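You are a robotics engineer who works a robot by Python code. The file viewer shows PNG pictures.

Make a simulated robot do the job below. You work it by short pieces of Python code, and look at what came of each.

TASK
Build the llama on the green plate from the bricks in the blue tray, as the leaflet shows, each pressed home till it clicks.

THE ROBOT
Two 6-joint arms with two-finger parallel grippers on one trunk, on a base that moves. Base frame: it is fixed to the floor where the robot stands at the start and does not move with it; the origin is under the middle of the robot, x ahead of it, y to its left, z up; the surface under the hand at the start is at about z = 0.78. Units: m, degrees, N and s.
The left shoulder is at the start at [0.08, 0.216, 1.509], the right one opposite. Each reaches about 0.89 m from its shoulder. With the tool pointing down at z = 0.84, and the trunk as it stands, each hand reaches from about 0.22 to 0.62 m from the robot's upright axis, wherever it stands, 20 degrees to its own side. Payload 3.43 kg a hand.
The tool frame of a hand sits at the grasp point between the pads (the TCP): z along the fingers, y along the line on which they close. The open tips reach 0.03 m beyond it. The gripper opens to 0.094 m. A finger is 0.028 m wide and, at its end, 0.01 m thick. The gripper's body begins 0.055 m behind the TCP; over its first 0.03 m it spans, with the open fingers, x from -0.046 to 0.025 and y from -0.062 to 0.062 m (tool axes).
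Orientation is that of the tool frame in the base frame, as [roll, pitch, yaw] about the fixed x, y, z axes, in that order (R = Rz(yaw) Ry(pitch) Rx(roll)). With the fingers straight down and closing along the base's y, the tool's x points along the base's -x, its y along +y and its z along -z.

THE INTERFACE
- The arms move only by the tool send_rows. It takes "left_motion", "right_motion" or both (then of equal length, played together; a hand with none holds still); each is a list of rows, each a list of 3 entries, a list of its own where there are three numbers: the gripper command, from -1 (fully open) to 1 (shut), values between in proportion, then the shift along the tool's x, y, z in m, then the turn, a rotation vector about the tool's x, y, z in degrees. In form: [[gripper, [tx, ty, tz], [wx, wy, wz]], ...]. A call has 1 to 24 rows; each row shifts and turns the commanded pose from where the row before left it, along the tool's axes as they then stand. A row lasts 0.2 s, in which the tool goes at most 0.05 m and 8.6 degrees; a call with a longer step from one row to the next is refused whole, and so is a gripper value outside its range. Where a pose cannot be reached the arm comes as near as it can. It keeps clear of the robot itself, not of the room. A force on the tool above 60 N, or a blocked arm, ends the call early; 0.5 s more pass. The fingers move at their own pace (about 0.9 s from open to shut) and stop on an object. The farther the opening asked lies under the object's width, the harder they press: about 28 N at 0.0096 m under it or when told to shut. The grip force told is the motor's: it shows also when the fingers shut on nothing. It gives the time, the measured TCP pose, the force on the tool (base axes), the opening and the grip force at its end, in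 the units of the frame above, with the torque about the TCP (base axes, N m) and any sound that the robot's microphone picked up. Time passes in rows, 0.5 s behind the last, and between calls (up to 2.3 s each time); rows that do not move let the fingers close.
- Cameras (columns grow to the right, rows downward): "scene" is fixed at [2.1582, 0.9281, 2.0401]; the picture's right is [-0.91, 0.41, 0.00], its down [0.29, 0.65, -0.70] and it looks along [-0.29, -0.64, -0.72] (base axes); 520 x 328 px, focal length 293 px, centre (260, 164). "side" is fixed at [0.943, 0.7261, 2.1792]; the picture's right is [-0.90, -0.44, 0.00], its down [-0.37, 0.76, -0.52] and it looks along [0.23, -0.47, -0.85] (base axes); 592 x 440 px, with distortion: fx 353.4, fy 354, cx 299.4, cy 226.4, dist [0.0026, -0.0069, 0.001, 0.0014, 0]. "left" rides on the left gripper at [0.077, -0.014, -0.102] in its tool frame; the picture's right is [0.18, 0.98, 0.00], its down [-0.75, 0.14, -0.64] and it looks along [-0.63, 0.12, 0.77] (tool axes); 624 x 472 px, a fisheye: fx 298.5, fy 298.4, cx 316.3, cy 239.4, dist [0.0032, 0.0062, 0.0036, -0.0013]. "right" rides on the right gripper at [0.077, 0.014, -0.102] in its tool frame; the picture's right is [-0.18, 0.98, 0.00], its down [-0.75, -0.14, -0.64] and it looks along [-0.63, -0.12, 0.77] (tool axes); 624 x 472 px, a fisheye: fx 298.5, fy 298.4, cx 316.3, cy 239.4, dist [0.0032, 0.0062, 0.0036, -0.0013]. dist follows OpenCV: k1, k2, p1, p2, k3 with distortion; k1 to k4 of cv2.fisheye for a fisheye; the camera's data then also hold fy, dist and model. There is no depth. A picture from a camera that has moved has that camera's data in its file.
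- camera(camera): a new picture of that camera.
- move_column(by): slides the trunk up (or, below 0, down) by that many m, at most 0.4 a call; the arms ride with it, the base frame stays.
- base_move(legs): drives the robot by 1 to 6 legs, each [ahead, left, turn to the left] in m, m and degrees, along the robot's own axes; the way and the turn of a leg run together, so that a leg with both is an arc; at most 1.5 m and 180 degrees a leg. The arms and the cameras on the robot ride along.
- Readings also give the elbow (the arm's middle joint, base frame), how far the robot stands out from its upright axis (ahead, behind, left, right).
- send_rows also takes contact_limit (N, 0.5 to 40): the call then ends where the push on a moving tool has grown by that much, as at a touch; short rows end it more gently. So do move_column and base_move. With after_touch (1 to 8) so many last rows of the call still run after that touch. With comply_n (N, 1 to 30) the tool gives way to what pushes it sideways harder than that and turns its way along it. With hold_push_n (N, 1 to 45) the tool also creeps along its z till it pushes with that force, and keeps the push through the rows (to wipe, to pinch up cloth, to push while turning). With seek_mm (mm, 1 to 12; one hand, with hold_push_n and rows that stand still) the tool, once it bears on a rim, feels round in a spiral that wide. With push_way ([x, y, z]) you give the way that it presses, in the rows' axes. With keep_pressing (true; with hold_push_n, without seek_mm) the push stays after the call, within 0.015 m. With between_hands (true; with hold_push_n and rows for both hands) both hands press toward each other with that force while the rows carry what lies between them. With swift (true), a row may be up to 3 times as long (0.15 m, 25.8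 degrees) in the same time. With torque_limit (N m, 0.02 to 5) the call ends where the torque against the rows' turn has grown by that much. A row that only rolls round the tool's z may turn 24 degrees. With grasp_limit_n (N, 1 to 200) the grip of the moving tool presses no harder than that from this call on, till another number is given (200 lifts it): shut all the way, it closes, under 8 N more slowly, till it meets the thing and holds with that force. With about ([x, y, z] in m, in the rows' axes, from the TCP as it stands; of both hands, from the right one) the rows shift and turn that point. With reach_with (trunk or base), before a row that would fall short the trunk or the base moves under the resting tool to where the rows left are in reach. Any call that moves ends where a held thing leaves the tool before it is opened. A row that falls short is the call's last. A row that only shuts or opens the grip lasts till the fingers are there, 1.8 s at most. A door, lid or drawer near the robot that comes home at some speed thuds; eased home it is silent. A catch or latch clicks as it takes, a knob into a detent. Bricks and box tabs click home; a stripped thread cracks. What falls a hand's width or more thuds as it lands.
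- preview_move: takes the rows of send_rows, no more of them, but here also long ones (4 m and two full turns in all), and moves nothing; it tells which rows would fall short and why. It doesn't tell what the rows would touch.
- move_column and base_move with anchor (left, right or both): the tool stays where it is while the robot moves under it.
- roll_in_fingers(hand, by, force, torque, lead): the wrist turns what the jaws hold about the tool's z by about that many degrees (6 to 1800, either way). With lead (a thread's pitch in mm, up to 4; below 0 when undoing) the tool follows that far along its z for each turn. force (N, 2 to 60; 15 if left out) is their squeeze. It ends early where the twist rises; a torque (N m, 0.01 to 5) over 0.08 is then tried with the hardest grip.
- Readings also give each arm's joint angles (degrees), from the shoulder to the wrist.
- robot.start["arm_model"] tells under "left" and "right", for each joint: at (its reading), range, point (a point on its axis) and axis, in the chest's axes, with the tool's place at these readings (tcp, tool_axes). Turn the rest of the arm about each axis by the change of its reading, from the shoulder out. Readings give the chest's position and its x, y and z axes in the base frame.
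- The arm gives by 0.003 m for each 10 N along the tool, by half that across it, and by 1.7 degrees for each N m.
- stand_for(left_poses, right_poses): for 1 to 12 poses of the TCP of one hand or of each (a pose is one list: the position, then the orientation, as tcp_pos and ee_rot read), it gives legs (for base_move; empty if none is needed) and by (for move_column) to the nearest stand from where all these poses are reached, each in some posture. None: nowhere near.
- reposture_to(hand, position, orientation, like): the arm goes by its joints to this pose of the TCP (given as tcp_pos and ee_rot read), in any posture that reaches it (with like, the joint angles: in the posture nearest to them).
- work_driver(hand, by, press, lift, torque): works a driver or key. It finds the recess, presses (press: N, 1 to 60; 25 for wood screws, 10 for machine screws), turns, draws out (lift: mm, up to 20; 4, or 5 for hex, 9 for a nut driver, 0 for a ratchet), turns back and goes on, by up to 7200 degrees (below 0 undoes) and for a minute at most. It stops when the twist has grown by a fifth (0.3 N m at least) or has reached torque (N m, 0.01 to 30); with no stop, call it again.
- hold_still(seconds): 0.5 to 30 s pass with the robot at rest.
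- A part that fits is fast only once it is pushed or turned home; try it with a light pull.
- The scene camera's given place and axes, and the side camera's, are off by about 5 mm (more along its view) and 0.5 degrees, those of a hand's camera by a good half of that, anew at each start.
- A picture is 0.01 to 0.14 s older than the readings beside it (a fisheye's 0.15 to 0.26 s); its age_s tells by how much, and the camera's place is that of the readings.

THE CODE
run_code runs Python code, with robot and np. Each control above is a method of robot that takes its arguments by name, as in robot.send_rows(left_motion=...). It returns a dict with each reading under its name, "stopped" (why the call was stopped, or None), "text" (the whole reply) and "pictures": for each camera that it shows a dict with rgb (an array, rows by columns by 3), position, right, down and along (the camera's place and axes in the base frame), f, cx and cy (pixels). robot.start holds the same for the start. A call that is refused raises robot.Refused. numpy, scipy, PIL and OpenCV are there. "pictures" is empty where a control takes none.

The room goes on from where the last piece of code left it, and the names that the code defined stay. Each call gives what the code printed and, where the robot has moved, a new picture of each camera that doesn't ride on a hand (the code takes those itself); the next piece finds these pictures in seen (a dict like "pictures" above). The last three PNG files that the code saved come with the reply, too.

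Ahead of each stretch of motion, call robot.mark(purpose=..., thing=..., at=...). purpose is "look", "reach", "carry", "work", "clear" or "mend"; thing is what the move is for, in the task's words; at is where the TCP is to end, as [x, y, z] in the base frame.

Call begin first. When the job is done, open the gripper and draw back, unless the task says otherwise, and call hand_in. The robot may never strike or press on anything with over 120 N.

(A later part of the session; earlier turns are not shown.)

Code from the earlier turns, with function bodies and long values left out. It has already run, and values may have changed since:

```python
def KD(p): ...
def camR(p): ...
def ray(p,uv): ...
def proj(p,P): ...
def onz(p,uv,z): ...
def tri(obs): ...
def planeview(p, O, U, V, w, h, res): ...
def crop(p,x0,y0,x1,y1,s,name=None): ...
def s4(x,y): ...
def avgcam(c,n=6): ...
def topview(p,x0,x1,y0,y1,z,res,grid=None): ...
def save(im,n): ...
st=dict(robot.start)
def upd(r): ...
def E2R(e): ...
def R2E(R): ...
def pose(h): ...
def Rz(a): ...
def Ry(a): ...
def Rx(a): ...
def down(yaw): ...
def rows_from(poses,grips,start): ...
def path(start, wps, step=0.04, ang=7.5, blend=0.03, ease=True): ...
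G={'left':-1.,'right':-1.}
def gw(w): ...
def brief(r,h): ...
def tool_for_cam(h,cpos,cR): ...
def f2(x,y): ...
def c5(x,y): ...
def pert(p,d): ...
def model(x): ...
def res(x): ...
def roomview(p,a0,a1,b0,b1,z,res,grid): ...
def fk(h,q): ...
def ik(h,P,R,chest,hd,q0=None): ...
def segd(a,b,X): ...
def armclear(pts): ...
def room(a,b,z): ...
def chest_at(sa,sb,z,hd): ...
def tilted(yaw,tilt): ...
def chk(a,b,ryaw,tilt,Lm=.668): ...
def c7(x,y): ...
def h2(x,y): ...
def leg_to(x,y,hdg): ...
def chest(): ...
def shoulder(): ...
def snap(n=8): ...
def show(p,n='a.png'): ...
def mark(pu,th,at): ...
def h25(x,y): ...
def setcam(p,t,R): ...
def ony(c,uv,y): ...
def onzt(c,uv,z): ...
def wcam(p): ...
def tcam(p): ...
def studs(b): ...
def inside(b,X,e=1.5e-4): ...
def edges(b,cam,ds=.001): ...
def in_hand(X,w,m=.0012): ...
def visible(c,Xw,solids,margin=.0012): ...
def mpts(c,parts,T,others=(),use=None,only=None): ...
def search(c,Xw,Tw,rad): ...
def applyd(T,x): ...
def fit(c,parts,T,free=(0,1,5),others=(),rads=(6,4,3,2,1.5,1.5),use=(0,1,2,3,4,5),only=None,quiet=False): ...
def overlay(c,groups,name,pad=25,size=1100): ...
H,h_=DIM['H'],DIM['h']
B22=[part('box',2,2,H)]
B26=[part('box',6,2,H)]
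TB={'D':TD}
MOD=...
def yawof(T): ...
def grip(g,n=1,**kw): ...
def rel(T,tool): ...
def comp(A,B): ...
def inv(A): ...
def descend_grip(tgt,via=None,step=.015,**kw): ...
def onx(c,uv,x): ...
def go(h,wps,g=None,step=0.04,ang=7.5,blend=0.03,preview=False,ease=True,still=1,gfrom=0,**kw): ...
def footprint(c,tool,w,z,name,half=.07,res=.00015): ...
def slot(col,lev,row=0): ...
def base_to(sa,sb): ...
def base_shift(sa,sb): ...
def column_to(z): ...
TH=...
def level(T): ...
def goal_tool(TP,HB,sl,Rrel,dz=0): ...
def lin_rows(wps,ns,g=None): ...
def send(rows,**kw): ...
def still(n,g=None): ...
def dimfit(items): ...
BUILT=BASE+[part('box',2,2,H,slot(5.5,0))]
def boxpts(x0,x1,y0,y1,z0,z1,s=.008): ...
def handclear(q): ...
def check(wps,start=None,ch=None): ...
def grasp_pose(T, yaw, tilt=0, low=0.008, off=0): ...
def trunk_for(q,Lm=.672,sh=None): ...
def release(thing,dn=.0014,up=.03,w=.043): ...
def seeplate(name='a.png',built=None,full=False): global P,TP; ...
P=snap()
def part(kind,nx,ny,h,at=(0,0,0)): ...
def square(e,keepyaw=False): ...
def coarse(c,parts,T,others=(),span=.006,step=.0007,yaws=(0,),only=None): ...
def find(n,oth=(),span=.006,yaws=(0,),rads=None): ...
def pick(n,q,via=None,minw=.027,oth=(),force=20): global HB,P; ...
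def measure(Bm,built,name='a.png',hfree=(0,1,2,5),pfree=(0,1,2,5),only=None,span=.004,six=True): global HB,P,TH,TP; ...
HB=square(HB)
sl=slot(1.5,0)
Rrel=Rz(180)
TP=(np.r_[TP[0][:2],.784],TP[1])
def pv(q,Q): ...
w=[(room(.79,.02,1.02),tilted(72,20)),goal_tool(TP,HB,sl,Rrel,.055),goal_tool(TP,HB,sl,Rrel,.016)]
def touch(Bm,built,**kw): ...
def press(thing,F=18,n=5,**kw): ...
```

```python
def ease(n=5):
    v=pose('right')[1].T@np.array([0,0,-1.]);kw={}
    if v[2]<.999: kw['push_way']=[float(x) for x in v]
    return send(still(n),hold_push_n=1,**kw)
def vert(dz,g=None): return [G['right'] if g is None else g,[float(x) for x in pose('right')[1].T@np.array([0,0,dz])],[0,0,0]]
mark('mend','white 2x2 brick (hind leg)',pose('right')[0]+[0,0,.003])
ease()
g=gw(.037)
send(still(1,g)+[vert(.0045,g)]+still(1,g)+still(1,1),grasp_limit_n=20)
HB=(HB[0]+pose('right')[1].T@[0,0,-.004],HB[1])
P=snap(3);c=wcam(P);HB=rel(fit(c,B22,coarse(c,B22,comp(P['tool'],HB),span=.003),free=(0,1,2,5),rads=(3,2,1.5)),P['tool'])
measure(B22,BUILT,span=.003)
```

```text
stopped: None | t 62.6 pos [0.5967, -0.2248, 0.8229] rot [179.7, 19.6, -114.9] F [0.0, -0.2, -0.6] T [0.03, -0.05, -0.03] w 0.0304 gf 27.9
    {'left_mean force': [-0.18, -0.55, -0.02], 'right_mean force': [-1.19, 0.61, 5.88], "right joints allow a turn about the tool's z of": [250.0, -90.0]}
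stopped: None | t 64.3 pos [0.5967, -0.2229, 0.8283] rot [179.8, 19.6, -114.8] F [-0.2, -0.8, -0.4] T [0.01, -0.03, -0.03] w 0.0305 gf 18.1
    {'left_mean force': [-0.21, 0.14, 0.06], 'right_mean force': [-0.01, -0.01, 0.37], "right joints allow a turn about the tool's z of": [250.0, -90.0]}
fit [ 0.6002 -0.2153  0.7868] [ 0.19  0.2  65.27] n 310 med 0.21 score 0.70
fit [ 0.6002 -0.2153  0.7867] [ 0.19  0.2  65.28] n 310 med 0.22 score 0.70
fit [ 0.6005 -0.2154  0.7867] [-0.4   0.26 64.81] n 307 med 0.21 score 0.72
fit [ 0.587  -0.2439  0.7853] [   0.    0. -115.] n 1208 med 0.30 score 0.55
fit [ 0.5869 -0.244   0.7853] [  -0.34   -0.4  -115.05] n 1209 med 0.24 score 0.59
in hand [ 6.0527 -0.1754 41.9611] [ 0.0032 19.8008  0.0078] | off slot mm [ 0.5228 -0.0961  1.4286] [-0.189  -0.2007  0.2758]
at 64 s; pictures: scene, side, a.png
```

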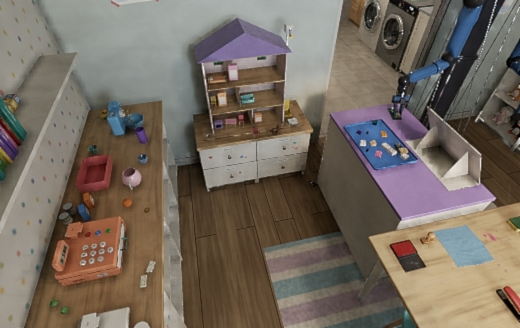

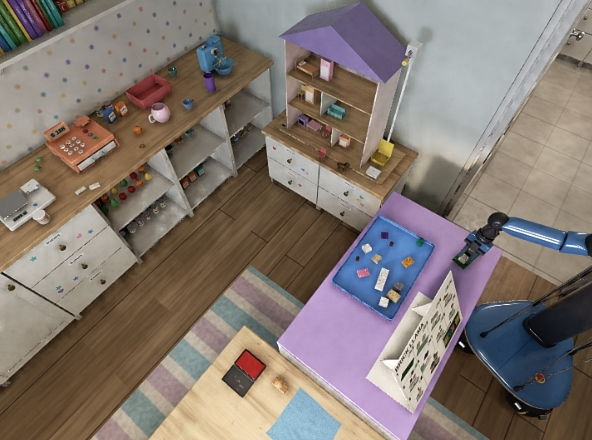

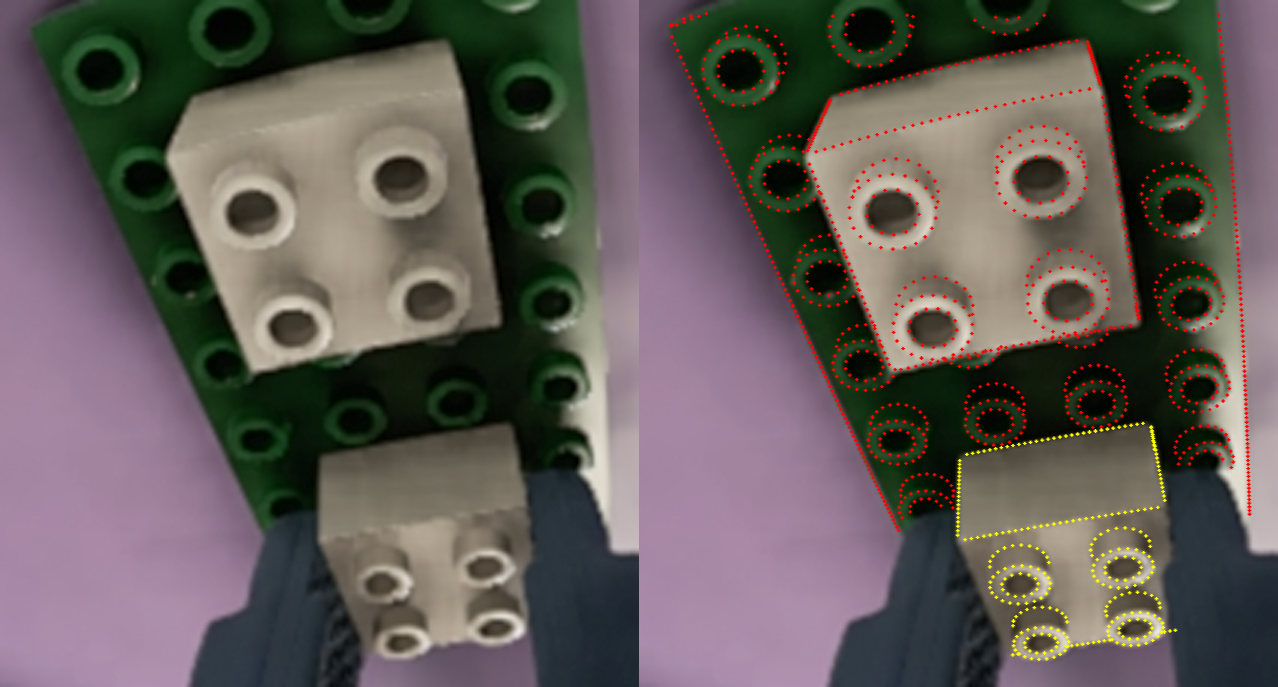

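```python
r=press('white 2x2 brick (hind leg)',20,5)
measure(B22,BUILT,span=.002)
```

```text
stopped: None | t 65.5 pos [0.5972, -0.2231, 0.8261] rot [179.8, 19.9, -114.7] F [-2.1, 1.0, 21.3] T [0.07, 0.26, -0.01] w 0.0306 gf 27.5
    {'left_mean force': [0.22, 0.08, 0.23], 'right_mean force': [-1.96, 0.71, 15.7], "right joints allow a turn about the tool's z of": [250.0, -90.0], 'heard': 'click'}
fit [ 0.6008 -0.2153  0.7846] [ 0.19 -0.1  65.35] n 310 med 0.21 score 0.70
fit [ 0.6009 -0.2153  0.7846] [-0.01 -0.04 65.21] n 309 med 0.21 score 0.70
fit [ 0.5875 -0.2439  0.7842] [   0.      0.   -114.88] n 1203 med 0.27 score 0.56
fit [ 0.5875 -0.244   0.7842] [  -0.1    -0.32 -114.94] n 1204 med 0.25 score 0.58
in hand [ 6.0255 -0.1716 41.9659] [-0.0062 19.8007 -0.02  ] | off slot mm [ 0.4078 -0.0064  0.3543] [-0.1886  0.0993  0.2337]
at 66 s; pictures: scene, side, a.png
```

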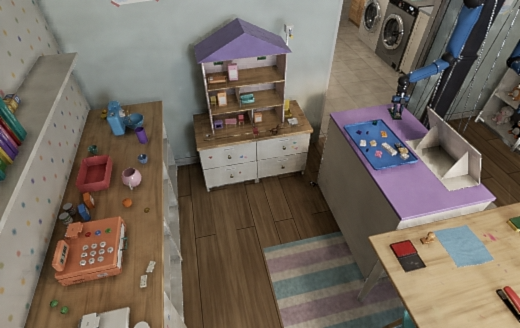

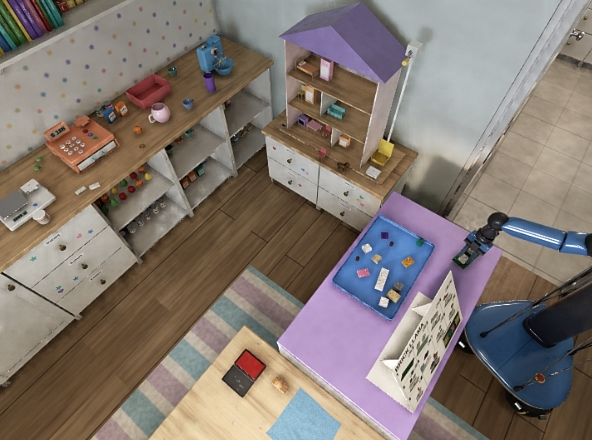

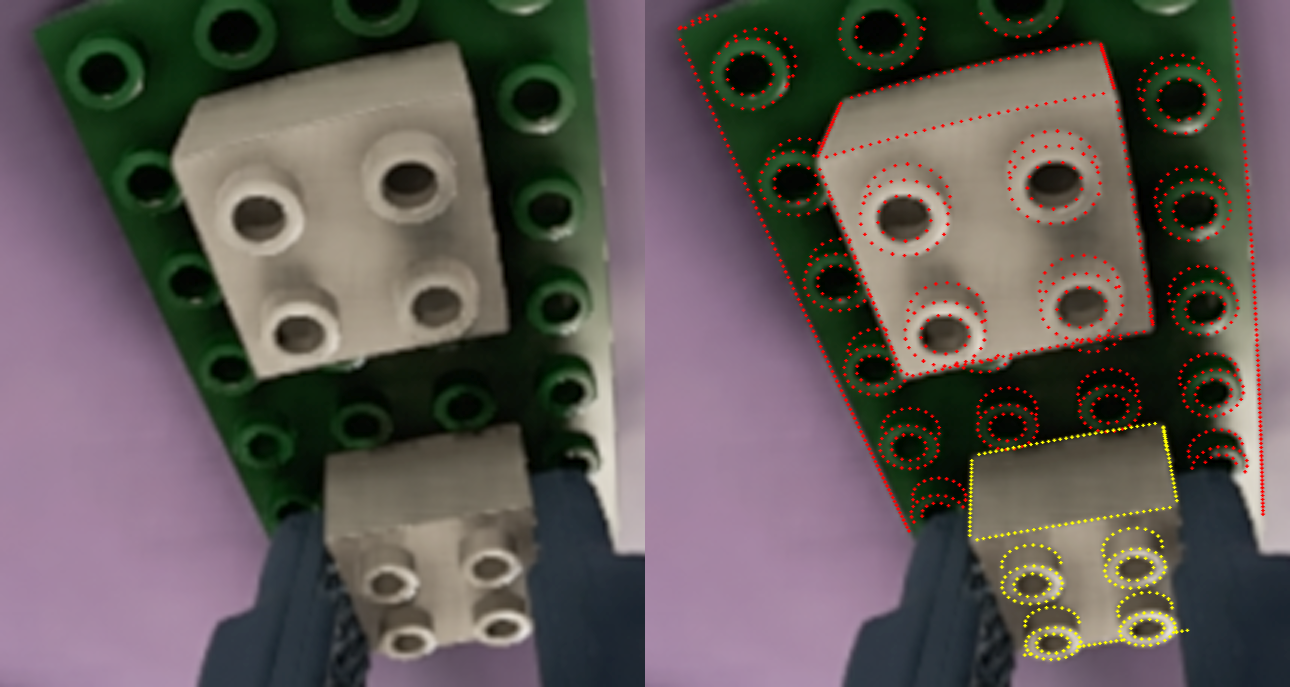

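```python
def pulltest(Bm,built,**kw):
    z0=(rel(TH,TP)[0]-sl)[2];zp=TP[0][2]
    ease(4);F=st['right_wrist_force'][2]
    r=send([vert(.0018+max(0,F)/2200)]+still(1))
    measure(Bm,built,six=False,span=.002,**kw);z1=(rel(TH,TP)[0]-sl)[2]
    print('pull: brick moved %.2f mm on the model, plate rose %.1f mm, Fz %.1f'%((z1-z0)*1000,(TP[0][2]-zp)*1000,r['right_wrist_force'][2]))
    return abs(z1-z0)<.0005
if pulltest(B22,BUILT):
    release('white 2x2 brick (hind leg)',dn=.0017)
    BUILT=BUILT+[part('box',2,2,H,slot(1.5,0))];seeplate()
for t in(0,5,8):
    q=grasp_pose(TB['body'],yawof(TB['body']),t,.006);d,z=trunk_for(q);print(t,round(d,3),round(z,3));ch=np.r_[chest()[0][:2],z]
    check([q],(q[0]+[0,0,.05],q[1]),ch)
```

```text
stopped: None | t 66.5 pos [0.5976, -0.223, 0.8262] rot [179.9, 19.8, -114.7] F [-1.0, -0.6, 0.6] T [0.02, 0.03, 0.0] w 0.0306 gf 27.3
    {'left_mean force': [-0.06, -0.33, 0.02], 'right_mean force': [-0.84, 0.39, 5.11], "right joints allow a turn about the tool's z of": [250.0, -90.0]}
stopped: None | t 67.1 pos [0.5971, -0.2239, 0.828] rot [179.9, 19.8, -114.7] F [0.3, 0.4, 0.2] T [0.04, -0.02, 0.01] w 0.0306 gf 27.0
    {"right joints allow a turn about the tool's z of": [250.0, -90.0]}
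fit [ 0.6008 -0.2162  0.7865] [ 0.09  0.   65.26] n 310 med 0.22 score 0.68
fit [ 0.5875 -0.2448  0.7861] [   0.      0.   -114.91] n 1202 med 0.27 score 0.55
in hand [ 6.0345 -0.1851 41.9425] [-0.0263 19.8006 -0.0792] | off slot mm [ 0.4285 -0.0108  0.3771] [-0.0946 -0.0007  0.1645]
pull: brick moved 0.02 mm on the model, plate rose 1.9 mm, Fz 0.2
stopped: None | t 68.6 pos [0.5968, -0.2233, 0.8576] rot [179.9, 19.8, -114.8] F [0.5, 0.6, 0.3] T [0.03, 0.02, 0.02] w 0.0425 gf 0.1
    {"right joints allow a turn about the tool's z of": [240.0, -90.0]}
fit [ 0.5878 -0.2442  0.7866] [   0.      0.   -114.98] n 1759 med 0.24 score 0.65
0 0.656 1.169
hand clear 0.083 forearm axis 0.077 ikerr 0.0 min pitch 61.6 min elbow 34 end q [ 36.  62.   0.  34.  -0. -96. -67.]
5 0.649 1.2
hand clear 0.086 forearm axis 0.087 ikerr 0.0 min pitch 58.7 min elbow 34 end q [ 37.  59.   0.  34.   5. -91. -68.]
8 0.644 1.214
hand clear 0.088 forearm axis 0.094 ikerr 0.0 min pitch 57.2 min elbow 34 end q [ 38.  58.   0.  34.   7. -89. -69.]
at 69 s; pictures: scene, side, a.png
```

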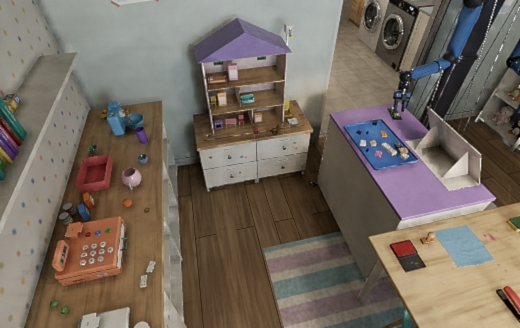

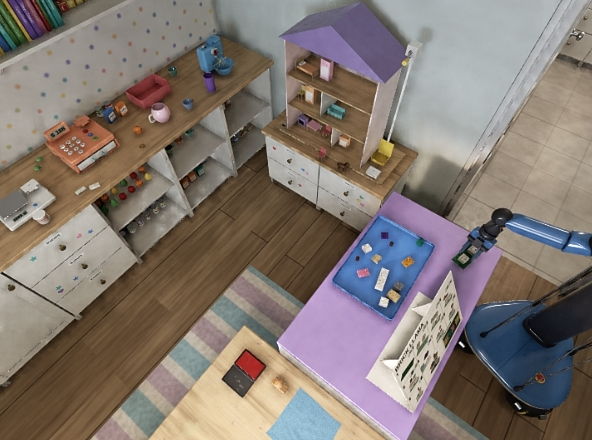

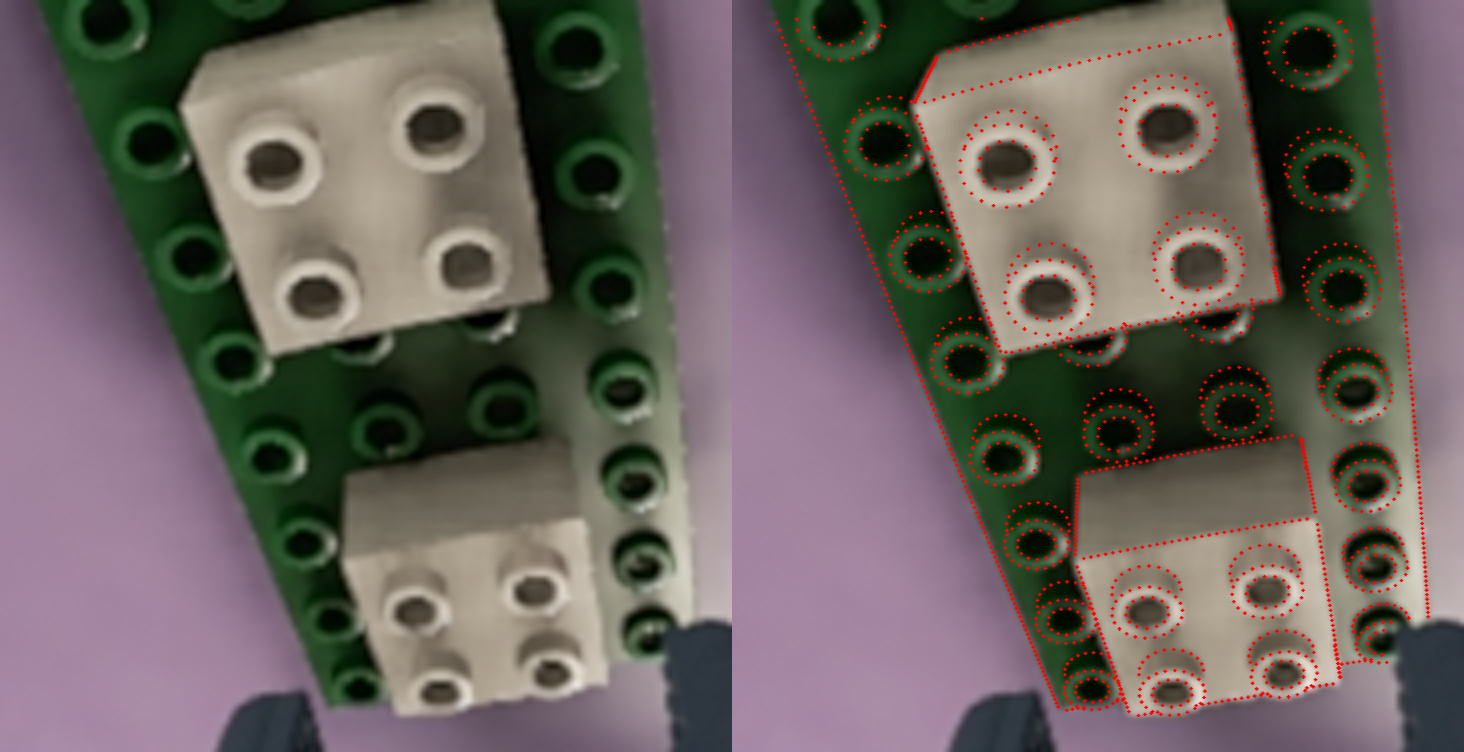

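```python
TP=(np.r_[TP[0][:2],.784],TP[1])
def reach(n,thing,q,stand=None,trunk=None,via=(),hover=.045,g=None,run=True):
    cc,hh=chest();d=base_shift(*stand) if stand else np.zeros(3);tz=cc[2] if trunk is None else trunk
    drop=cc[2]-tz;hov=(q[0]+[0,0,hover+drop],q[1]);w=list(via)+[hov];p0,Rn=pose('right')
    check(w,(p0+d,Rn),cc+d);check([q],(q[0]+[0,0,hover],q[1]),np.r_[(cc+d)[:2],tz])
    if not run: return
    mark('reach',thing,q[0])
    if stand and base_to(*stand)['stopped']: return False
    if not go('right',w,preview=True): return False
    if go('right',w,blend=.06,step=.045,g=g,still=0 if trunk else 1)['stopped']: return False
    if trunk and column_to(trunk)['stopped']: return False
    global P
    P=snap();show(P,'b.png');find(n,span=.008);return True
q=grasp_pose(TB['body'],yawof(TB['body']),0,.007)
if reach('body','white 2x6 brick (body)',q,(.385,-.15),1.345,[(room(.80,.0,.96),tilted(80,8))]):
    q=grasp_pose(TB['body'],yawof(TB['body']),0,.007);check([q])
    footprint(wcam(P),q,st['right_width'],TB['body'][0][2]+H,'a.png')
```

```text
hand clear 0.089 forearm axis 0.173 ikerr 0.0 min pitch -9.0 min elbow 46 end q [ 36.  44.   0.  46.  -0. -89. -67.]
hand clear 0.083 forearm axis 0.072 ikerr 0.0 min pitch 44.6 min elbow 30 end q [ 36.  48.   0.  30.  -0. -78. -67.]
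stopped: None | t 70.2 pos [0.6546, -0.1934, 0.8548] rot [179.7, 19.6, -114.8] F [-0.7, -0.5, 0.4] T [-0.02, 0.04, -0.01] w 0.0425 gf 0.0
shoulder [ 0.3891 -0.1463  1.4952] 72.09651271409506
12 every row is in reach | forearm axis to leaflet 0.171
stopped: None | t 72.8 pos [0.8839, 0.029, 1.0147] rot [-179.5, 0.1, -88.2] F [0.7, 0.1, -0.7] T [-0.01, -0.02, -0.03] w 0.0425 gf 0.1
    {"right joints allow a turn about the tool's z of": [240.0, -100.0]}
stopped: None | t 75.3 pos [0.8848, 0.0293, 0.8674] rot [-179.5, 0.1, -88.2] F [-0.2, -0.1, -0.3] T [0.01, 0.01, -0.01] w 0.0425 gf 0.0
chest [0.1223, -0.187, 1.3445]
body fit [0.8895 0.0311 0.782 ] [ 0.    0.   91.86] n 1002 med 0.21 score 0.74
hand clear 0.081 forearm axis 0.072 ikerr 0.0 min pitch 43.4 min elbow 29 end q [ 36.  48.   0.  29.  -0. -77. -67.]
at 75 s; pictures: scene, side, b.png, a.png
```

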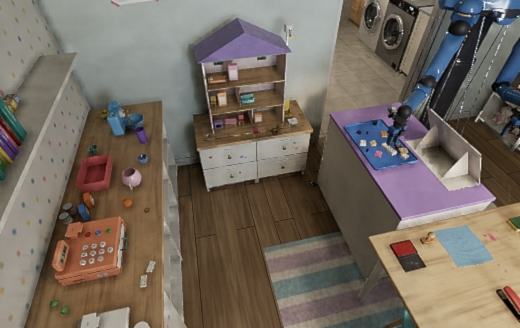

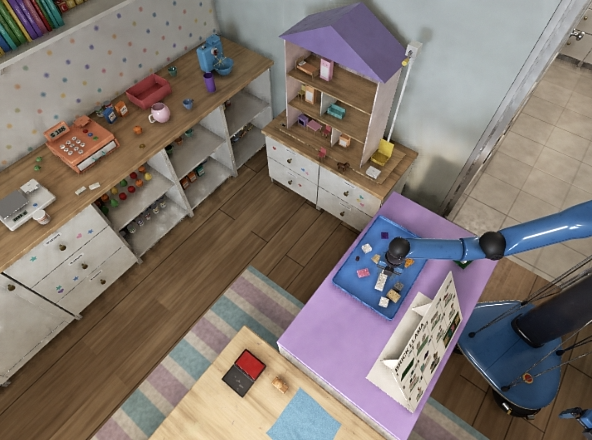

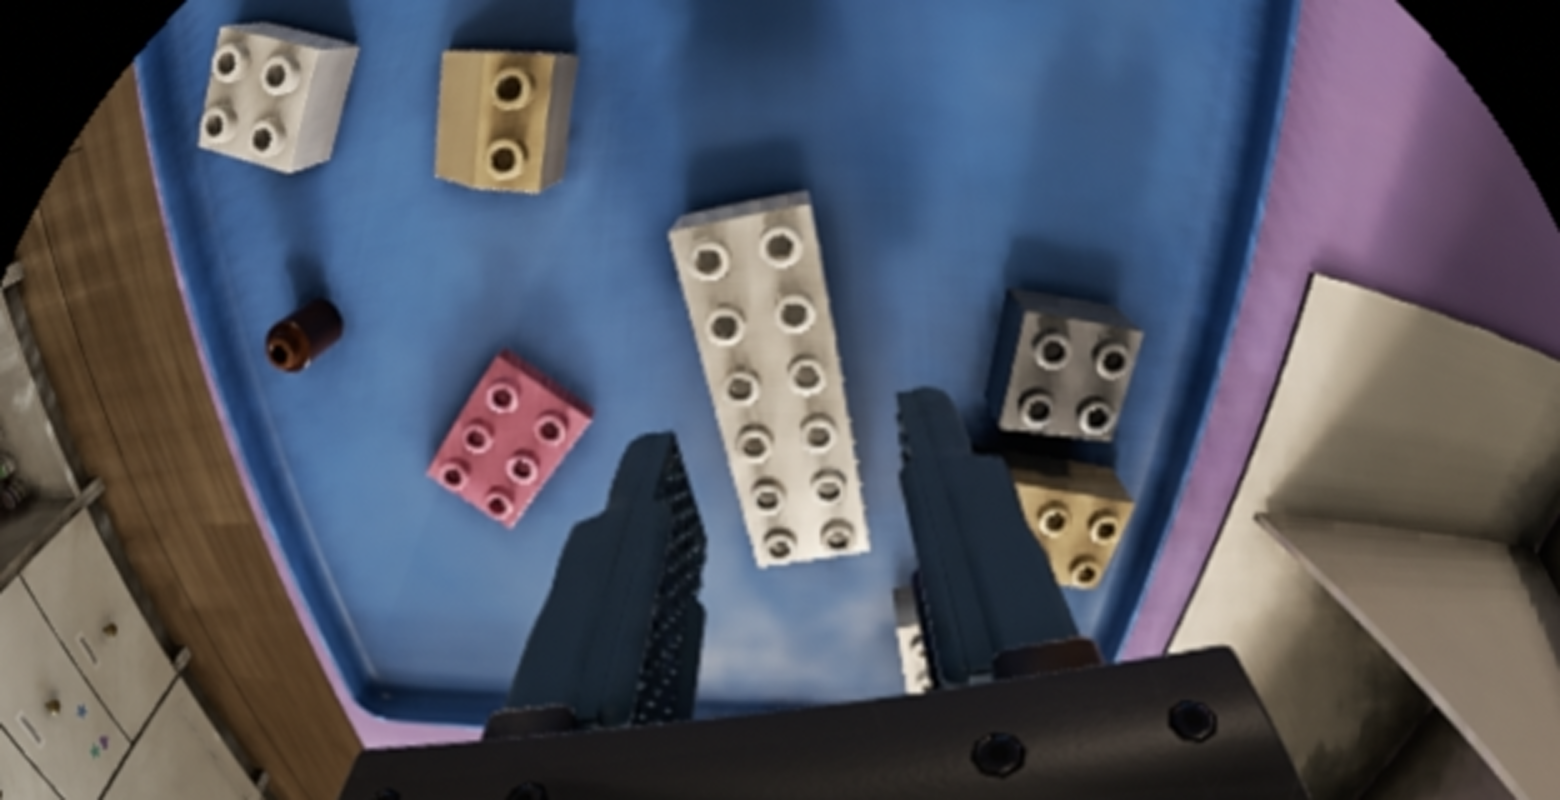

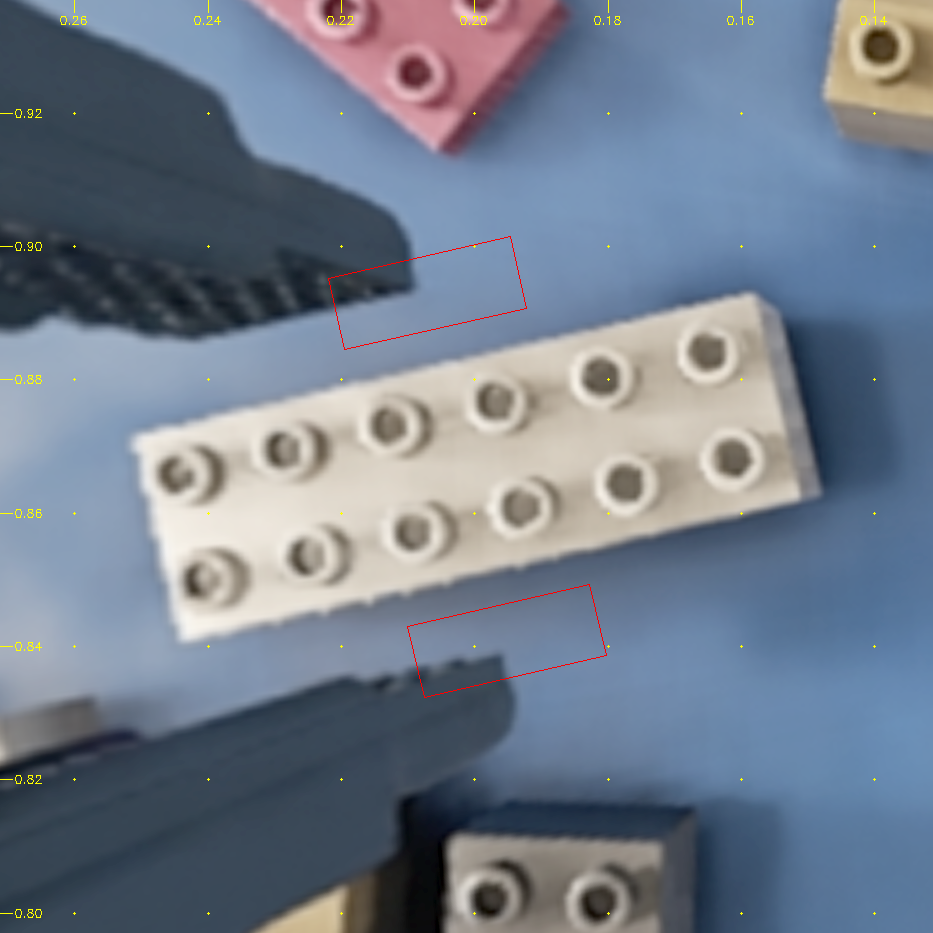

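```python
for n in('C','slope','pink','e1'): find(n,span=.008)
overlay(wcam(P),[(MOD[n],TB[n]) for n in('C','slope','pink','e1')],'b.png',8)
q=grasp_pose(TB['body'],yawof(TB['body']),0,.006)
if go('right',[q],preview=True): ok=pick('body',q,[(q[0]+[0,0,.025],q[1])])
```

```text
C fit [ 0.9987 -0.0801  0.7822] [ 0.   0.  53.9] n 433 med 0.16 score 0.81
slope fit [ 0.942  -0.0523  0.7841] [  0.     0.   159.94] n 364 med 0.20 score 0.64
pink fit [0.9701 0.0352 0.7825] [ 0.    0.   39.76] n 489 med 0.19 score 0.79
e1 fit [ 1.0245 -0.0134  0.7727] [  0.     0.   -11.06] n 139 med 0.31 score 0.58
3 every row is in reach | forearm axis to leaflet 0.072
stopped: None | t 77.8 pos [0.8876, 0.0318, 0.817] rot [179.7, -0.2, -88.2] F [0.7, -0.9, 0.0] T [-0.01, 0.02, 0.01] w 0.0425 gf 0.1
    {"right joints allow a turn about the tool's z of": [240.0, -100.0]}
body fit [0.8888 0.032  0.7807] [ 0.    0.   91.85] n 888 med 0.21 score 0.72
between fingers [-0.2554 -1.3762 36.3363]
stopped: None | t 79.5 pos [0.8894, 0.0308, 0.8177] rot [179.7, -0.2, -88.2] F [-0.8, -0.5, -0.4] T [-0.05, 0.0, 0.01] w 0.031 gf 16.4
    {'left_mean force': [0.11, 0.12, 0.13], 'right_mean force': [-0.23, 0.05, 0.17], "right joints allow a turn about the tool's z of": [240.0, -100.0]}
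fit [0.8895 0.031  0.7819] [ 0.3   0.   91.69] n 794 med 0.23 score 0.65
in hand [-0.3646 -0.2769 35.806 ] [ 0.0004 -0.2006 -0.1098]
at 79 s; pictures: scene, side, b.png, a.png
```

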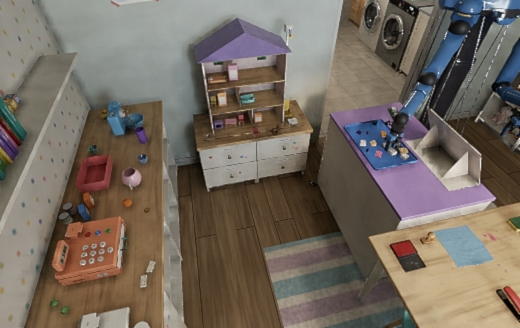

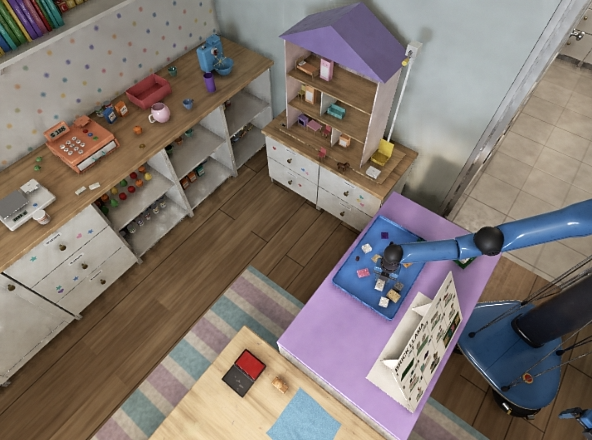

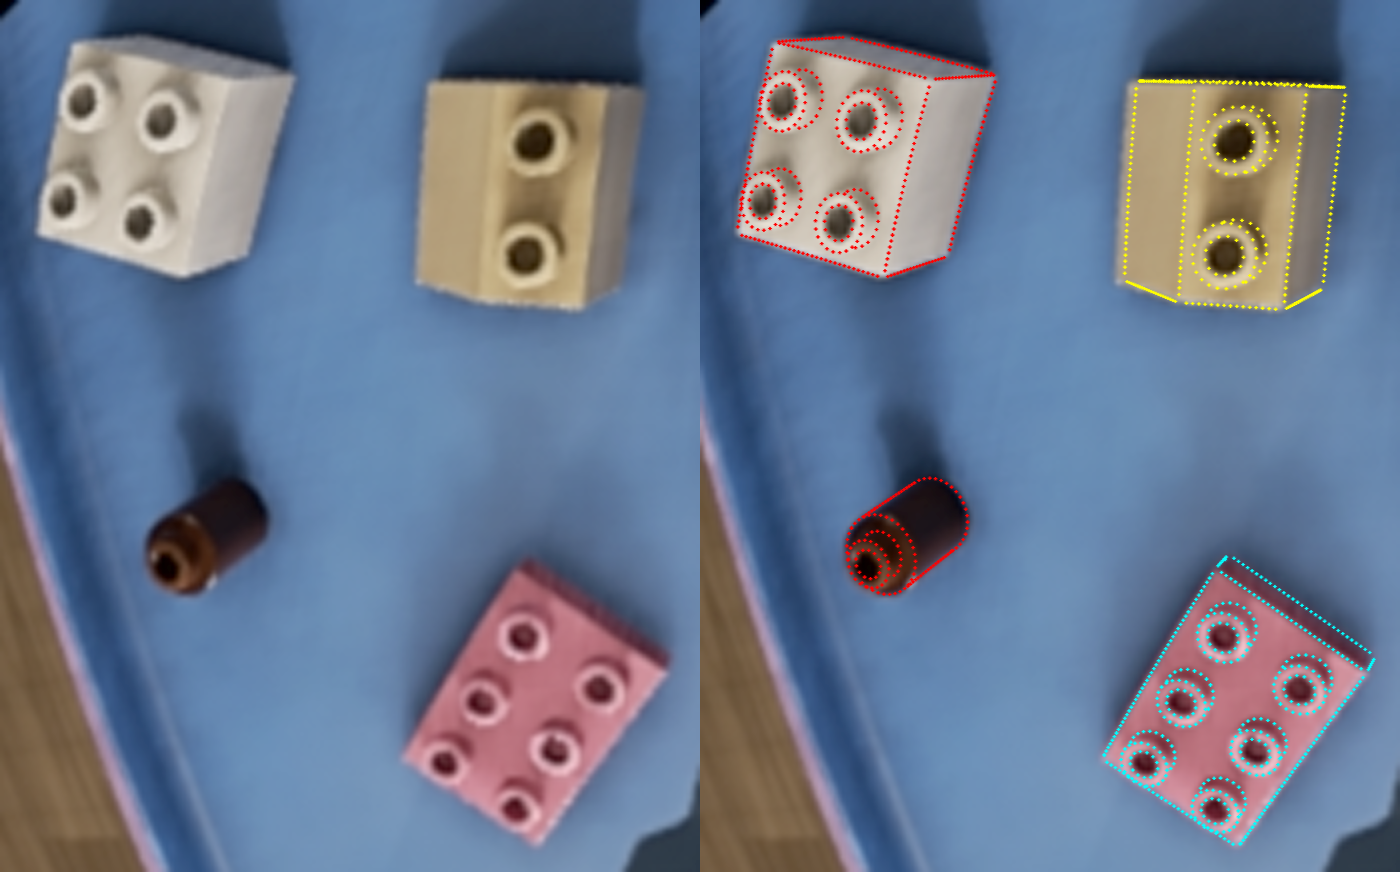

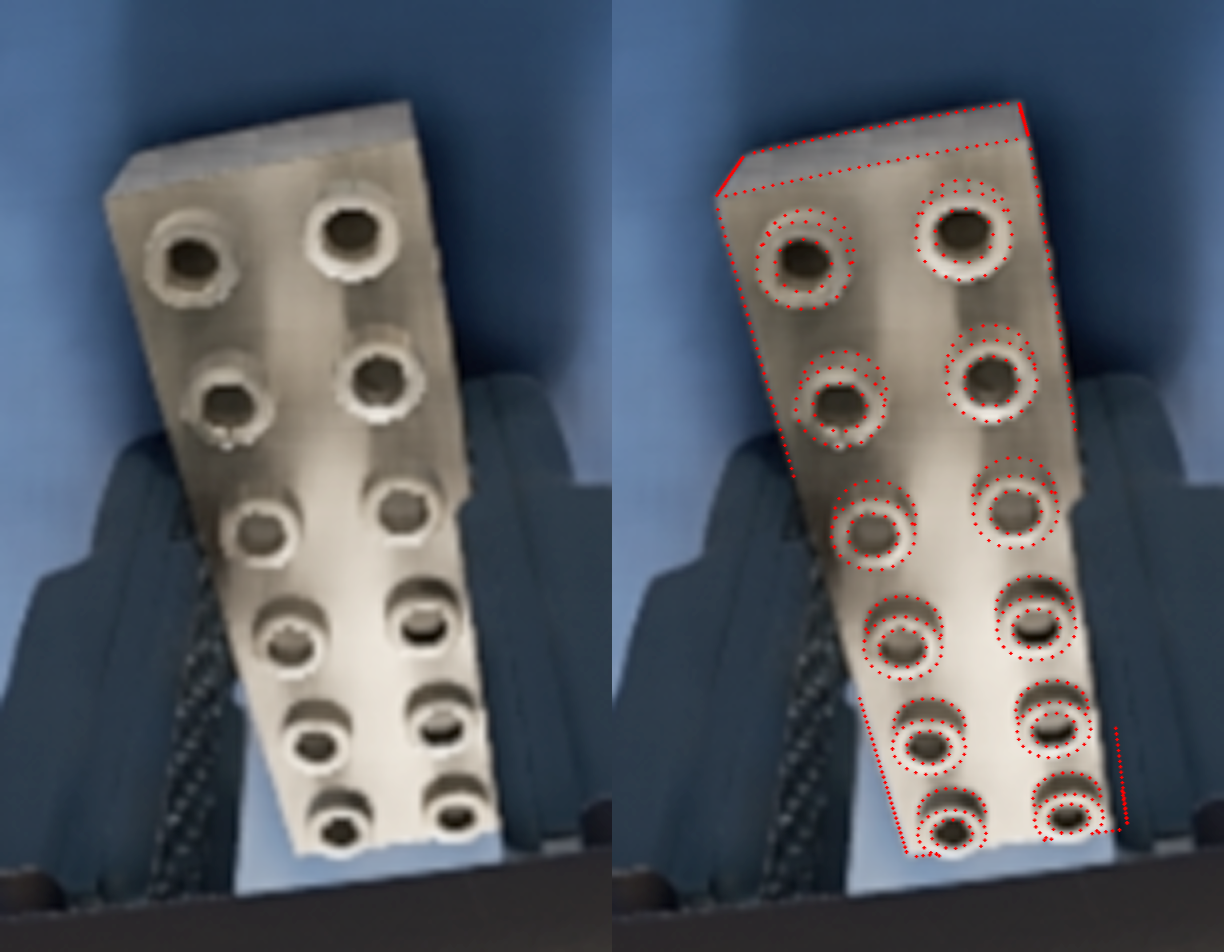

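```python
def in_hand(X,w,m=.0012):
    x,y,z=X[...,0],abs(X[...,1]),X[...,2]
    return ((abs(x)<.0137+m)&(y>w/2-m*.3-np.where(z>.005,0,.0035))&(z<.031+m)&(y<w/2+m+np.where(z>.006,.0105,.016)))|((z<-.054)&(x<.026))
def carry(thing,Bm,stand=None,trunk=None,lift=.045,via=(),high=.03,hover=.015,side=(0,0,0),run=True,**kw):
    cc,hh=chest();d=base_shift(*stand) if stand else np.zeros(3);tz=cc[2] if trunk is None else trunk
    p0,Rn=pose('right');g1=goal_tool(TP,HB,sl+side,Rrel,high);g2=goal_tool(TP,HB,sl+side,Rrel,hover);g3=goal_tool(TP,HB,sl,Rrel,-.01)
    w=([] if trunk and tz-cc[2]>.03 else [(p0+[0,0,lift],Rn)])+list(via)+[(g1[0]-d,g1[1])]+([] if stand else [g2])
    c1=np.r_[cc[:2],tz];check(w,(p0+c1-cc,Rn),c1);check([g3],g1,c1+d)
    if not run: return
    mark('carry',thing,goal_tool(TP,HB,sl,Rrel)[0])
    if trunk and column_to(trunk)['stopped']: return False
    if not go('right',w,preview=True): return False
    if go('right',w,blend=.025,step=.04,still=0 if stand else 1)['stopped']: return False
    if stand:
        if base_to(*stand)['stopped']: return False
        if not go('right',[g2],preview=True): return False
        if go('right',[g2],step=.015)['stopped']: return False
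    measure(Bm,BUILT,span=.005,**kw);return True
sl=slot(3.5,H);Rrel=Rz(180)
carry('white 2x6 brick (body)',B26,(.332,-.14),via=[(room(.79,.0,.866),down(77))],high=.027)
```

```text
hand clear 0.082 forearm axis 0.073 ikerr 0.0 min pitch -8.2 min elbow 36 end q [  69.   -8.    0.  121.   -0. -113.  -74.]
hand clear 0.217 forearm axis 0.279 ikerr 0.0 min pitch -9.5 min elbow 116 end q [  69.  -10.    0.  116.   -0. -106.  -74.]
13 every row is in reach | forearm axis to leaflet 0.073
stopped: None | t 83.0 pos [0.6385, -0.2662, 0.8634] rot [-179.8, 0.0, -114.7] F [-0.3, -0.3, -0.6] T [-0.02, 0.0, -0.01] w 0.031 gf 16.3
    {"right joints allow a turn about the tool's z of": [240.0, -90.0]}
stopped: None | t 84.6 pos [0.5873, -0.2443, 0.8635] rot [-179.7, 0.0, -114.7] F [0.6, 0.7, -0.2] T [0.04, 0.02, -0.02] w 0.031 gf 16.1
shoulder [ 0.3302 -0.139   1.3436] 72.10430007947981
1 every row is in reach | forearm axis to leaflet 0.281
stopped: None | t 86.0 pos [0.5883, -0.2446, 0.8548] rot [-179.8, 0.0, -114.7] F [-0.8, 0.1, -0.7] T [-0.02, -0.02, 0.01] w 0.031 gf 16.9
    {"right joints allow a turn about the tool's z of": [240.0, -90.0]}
fit [ 0.5888 -0.2443  0.8188] [-0.2  -0.2  65.26] n 713 med 0.21 score 0.68
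fit [ 0.5888 -0.2444  0.8189] [-0.2  -0.05 65.25] n 714 med 0.21 score 0.68
fit [ 0.5863 -0.2445  0.7843] [   0.      0.   -114.91] n 793 med 0.34 score 0.55
fit [ 0.5863 -0.2445  0.7842] [   0.3    -0.18 -114.91] n 793 med 0.32 score 0.56
in hand [-0.4627 -0.261  35.9679] [ 0.0004 -0.2008 -0.0403] | off slot mm [-1.2316  2.2233 15.2928] [0.1996 0.201  0.1669]
at 86 s; pictures: scene, side, a.png
```

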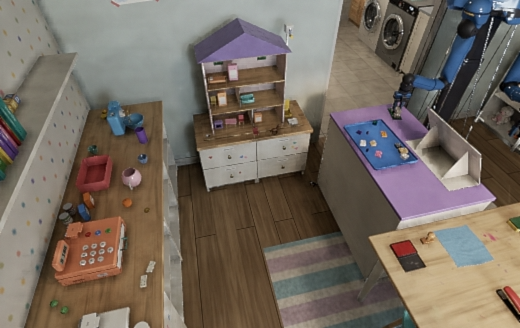

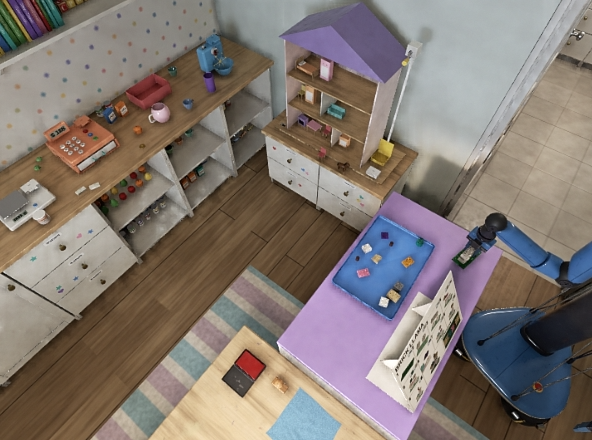

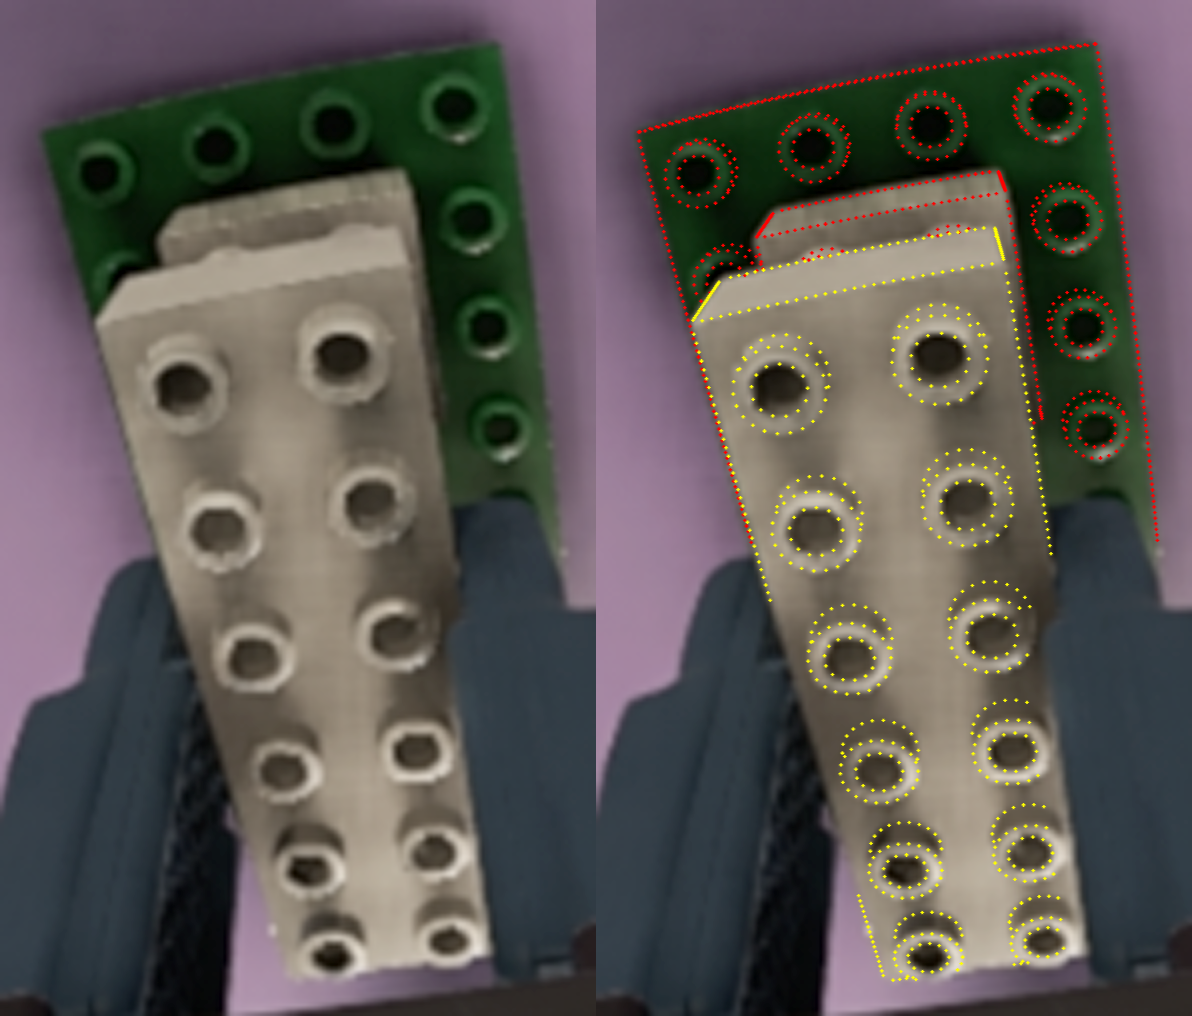

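```python
if touch(B26,BUILT):
    r=press('white 2x6 brick (body)',28,6)
    measure(B26,BUILT,span=.002)
```

```text
stopped: stopped in row 5 (right hand): the force on the tool changed by as much as was asked; the commanded pose now lies on the row's line, as far along as the tool got | t 87.5 pos [0.5852, -0.2449, 0.8434] rot [179.6, -0.4, -115.2] F [-0.4, 0.0, 0.9] T [0.03, 0.01, -0.02] w 0.031 gf 16.7
    {"right joints allow a turn about the tool's z of": [240.0, -90.0], 'stopped in row 5 (right hand)': "the force on the tool changed by as much as was asked; the commanded pose now lies on the row's line, as far along as the tool got"}
fit [ 0.5853 -0.2447  0.8076] [ 0.4   0.2  64.77] n 713 med 0.24 score 0.67
fit [ 0.5873 -0.2452  0.7831] [   0.      0.   -115.08] n 760 med 0.29 score 0.59
in hand [-0.4164 -0.2507 35.8451] [ 0.0003 -0.2007 -0.0253] | off slot mm [ 0.4679 -2.0112  5.2231] [-0.4001 -0.1995 -0.1492]
at 88 s; pictures: scene, side, a.png
```

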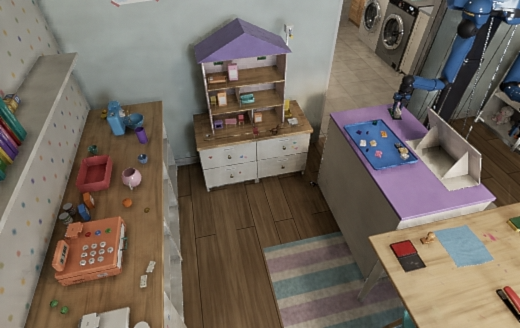

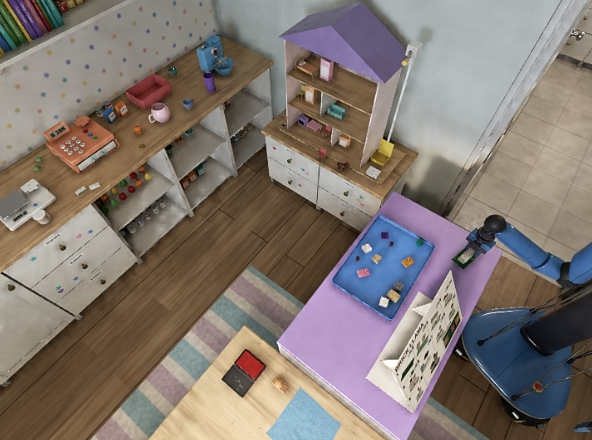

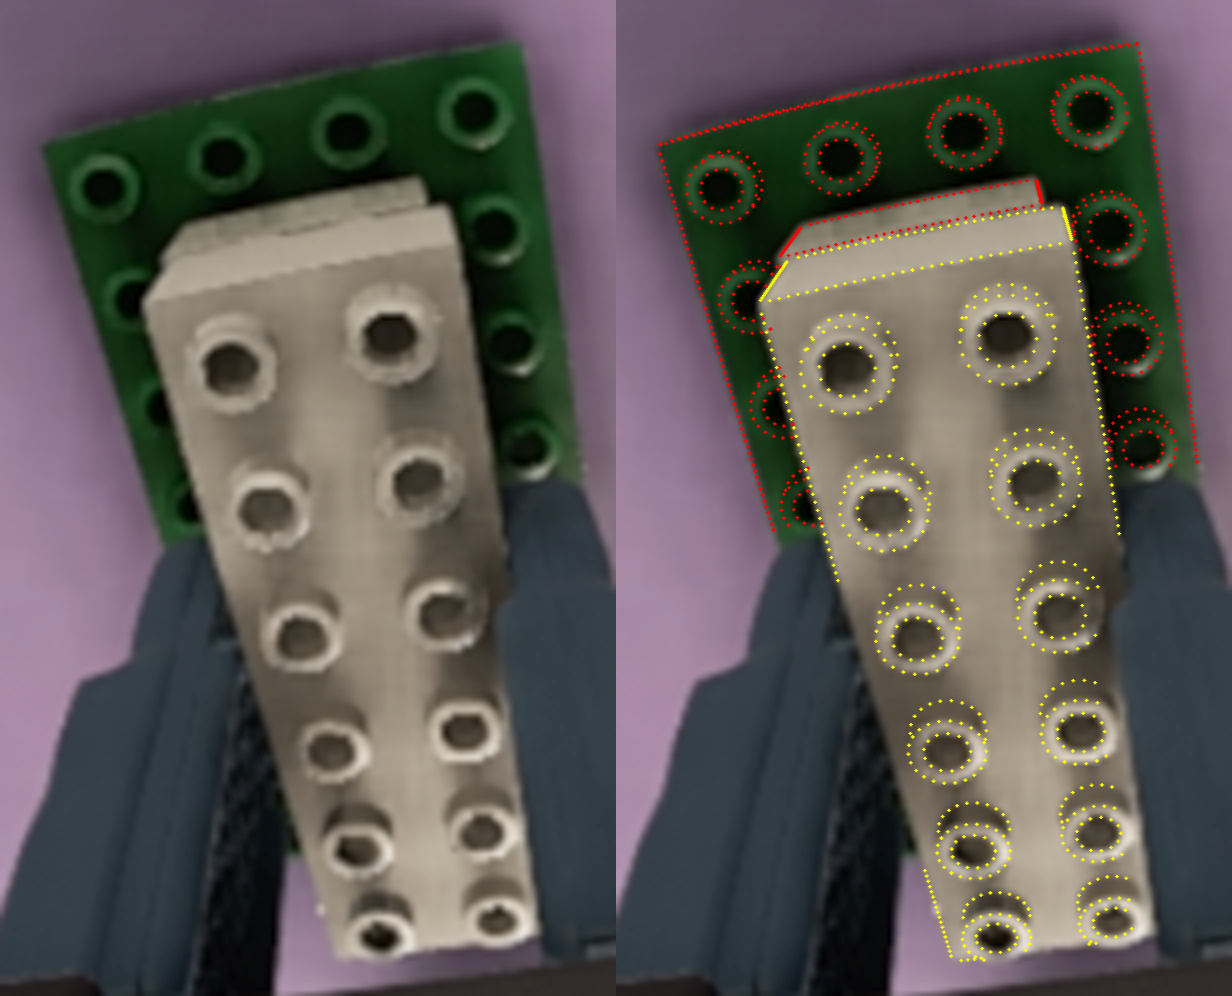

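```python
def shift(dv,g=None): return [G['right'] if g is None else g,[float(x) for x in pose('right')[1].T@np.array(dv)],[0,0,0]]
def err(): 
    e=rel(TH,TP)[0]-sl-[.0002,0,0];e[2]=0;return TP[1]@e
send([shift(-err()*.8+[0,0,.0008])]+still(1))
measure(B26,BUILT,span=.002,six=False)
```

```text
stopped: None | t 88.0 pos [0.5861, -0.2453, 0.8438] rot [179.7, -0.5, -115.2] F [-0.6, -0.4, -0.3] T [0.01, -0.03, 0.03] w 0.031 gf 16.7
    {"right joints allow a turn about the tool's z of": [240.0, -90.0]}
fit [ 0.5862 -0.2452  0.8079] [ 0.3   0.3  64.77] n 713 med 0.24 score 0.68
fit [ 0.5883 -0.2458  0.7831] [   0.      0.   -115.07] n 763 med 0.29 score 0.59
in hand [-0.4273 -0.2542 35.8623] [ 0.0003 -0.2007 -0.0254] | off slot mm [ 0.3853 -2.1688  5.5965] [-0.3001 -0.2994 -0.1527]
at 88 s; pictures: scene, side, a.png
```

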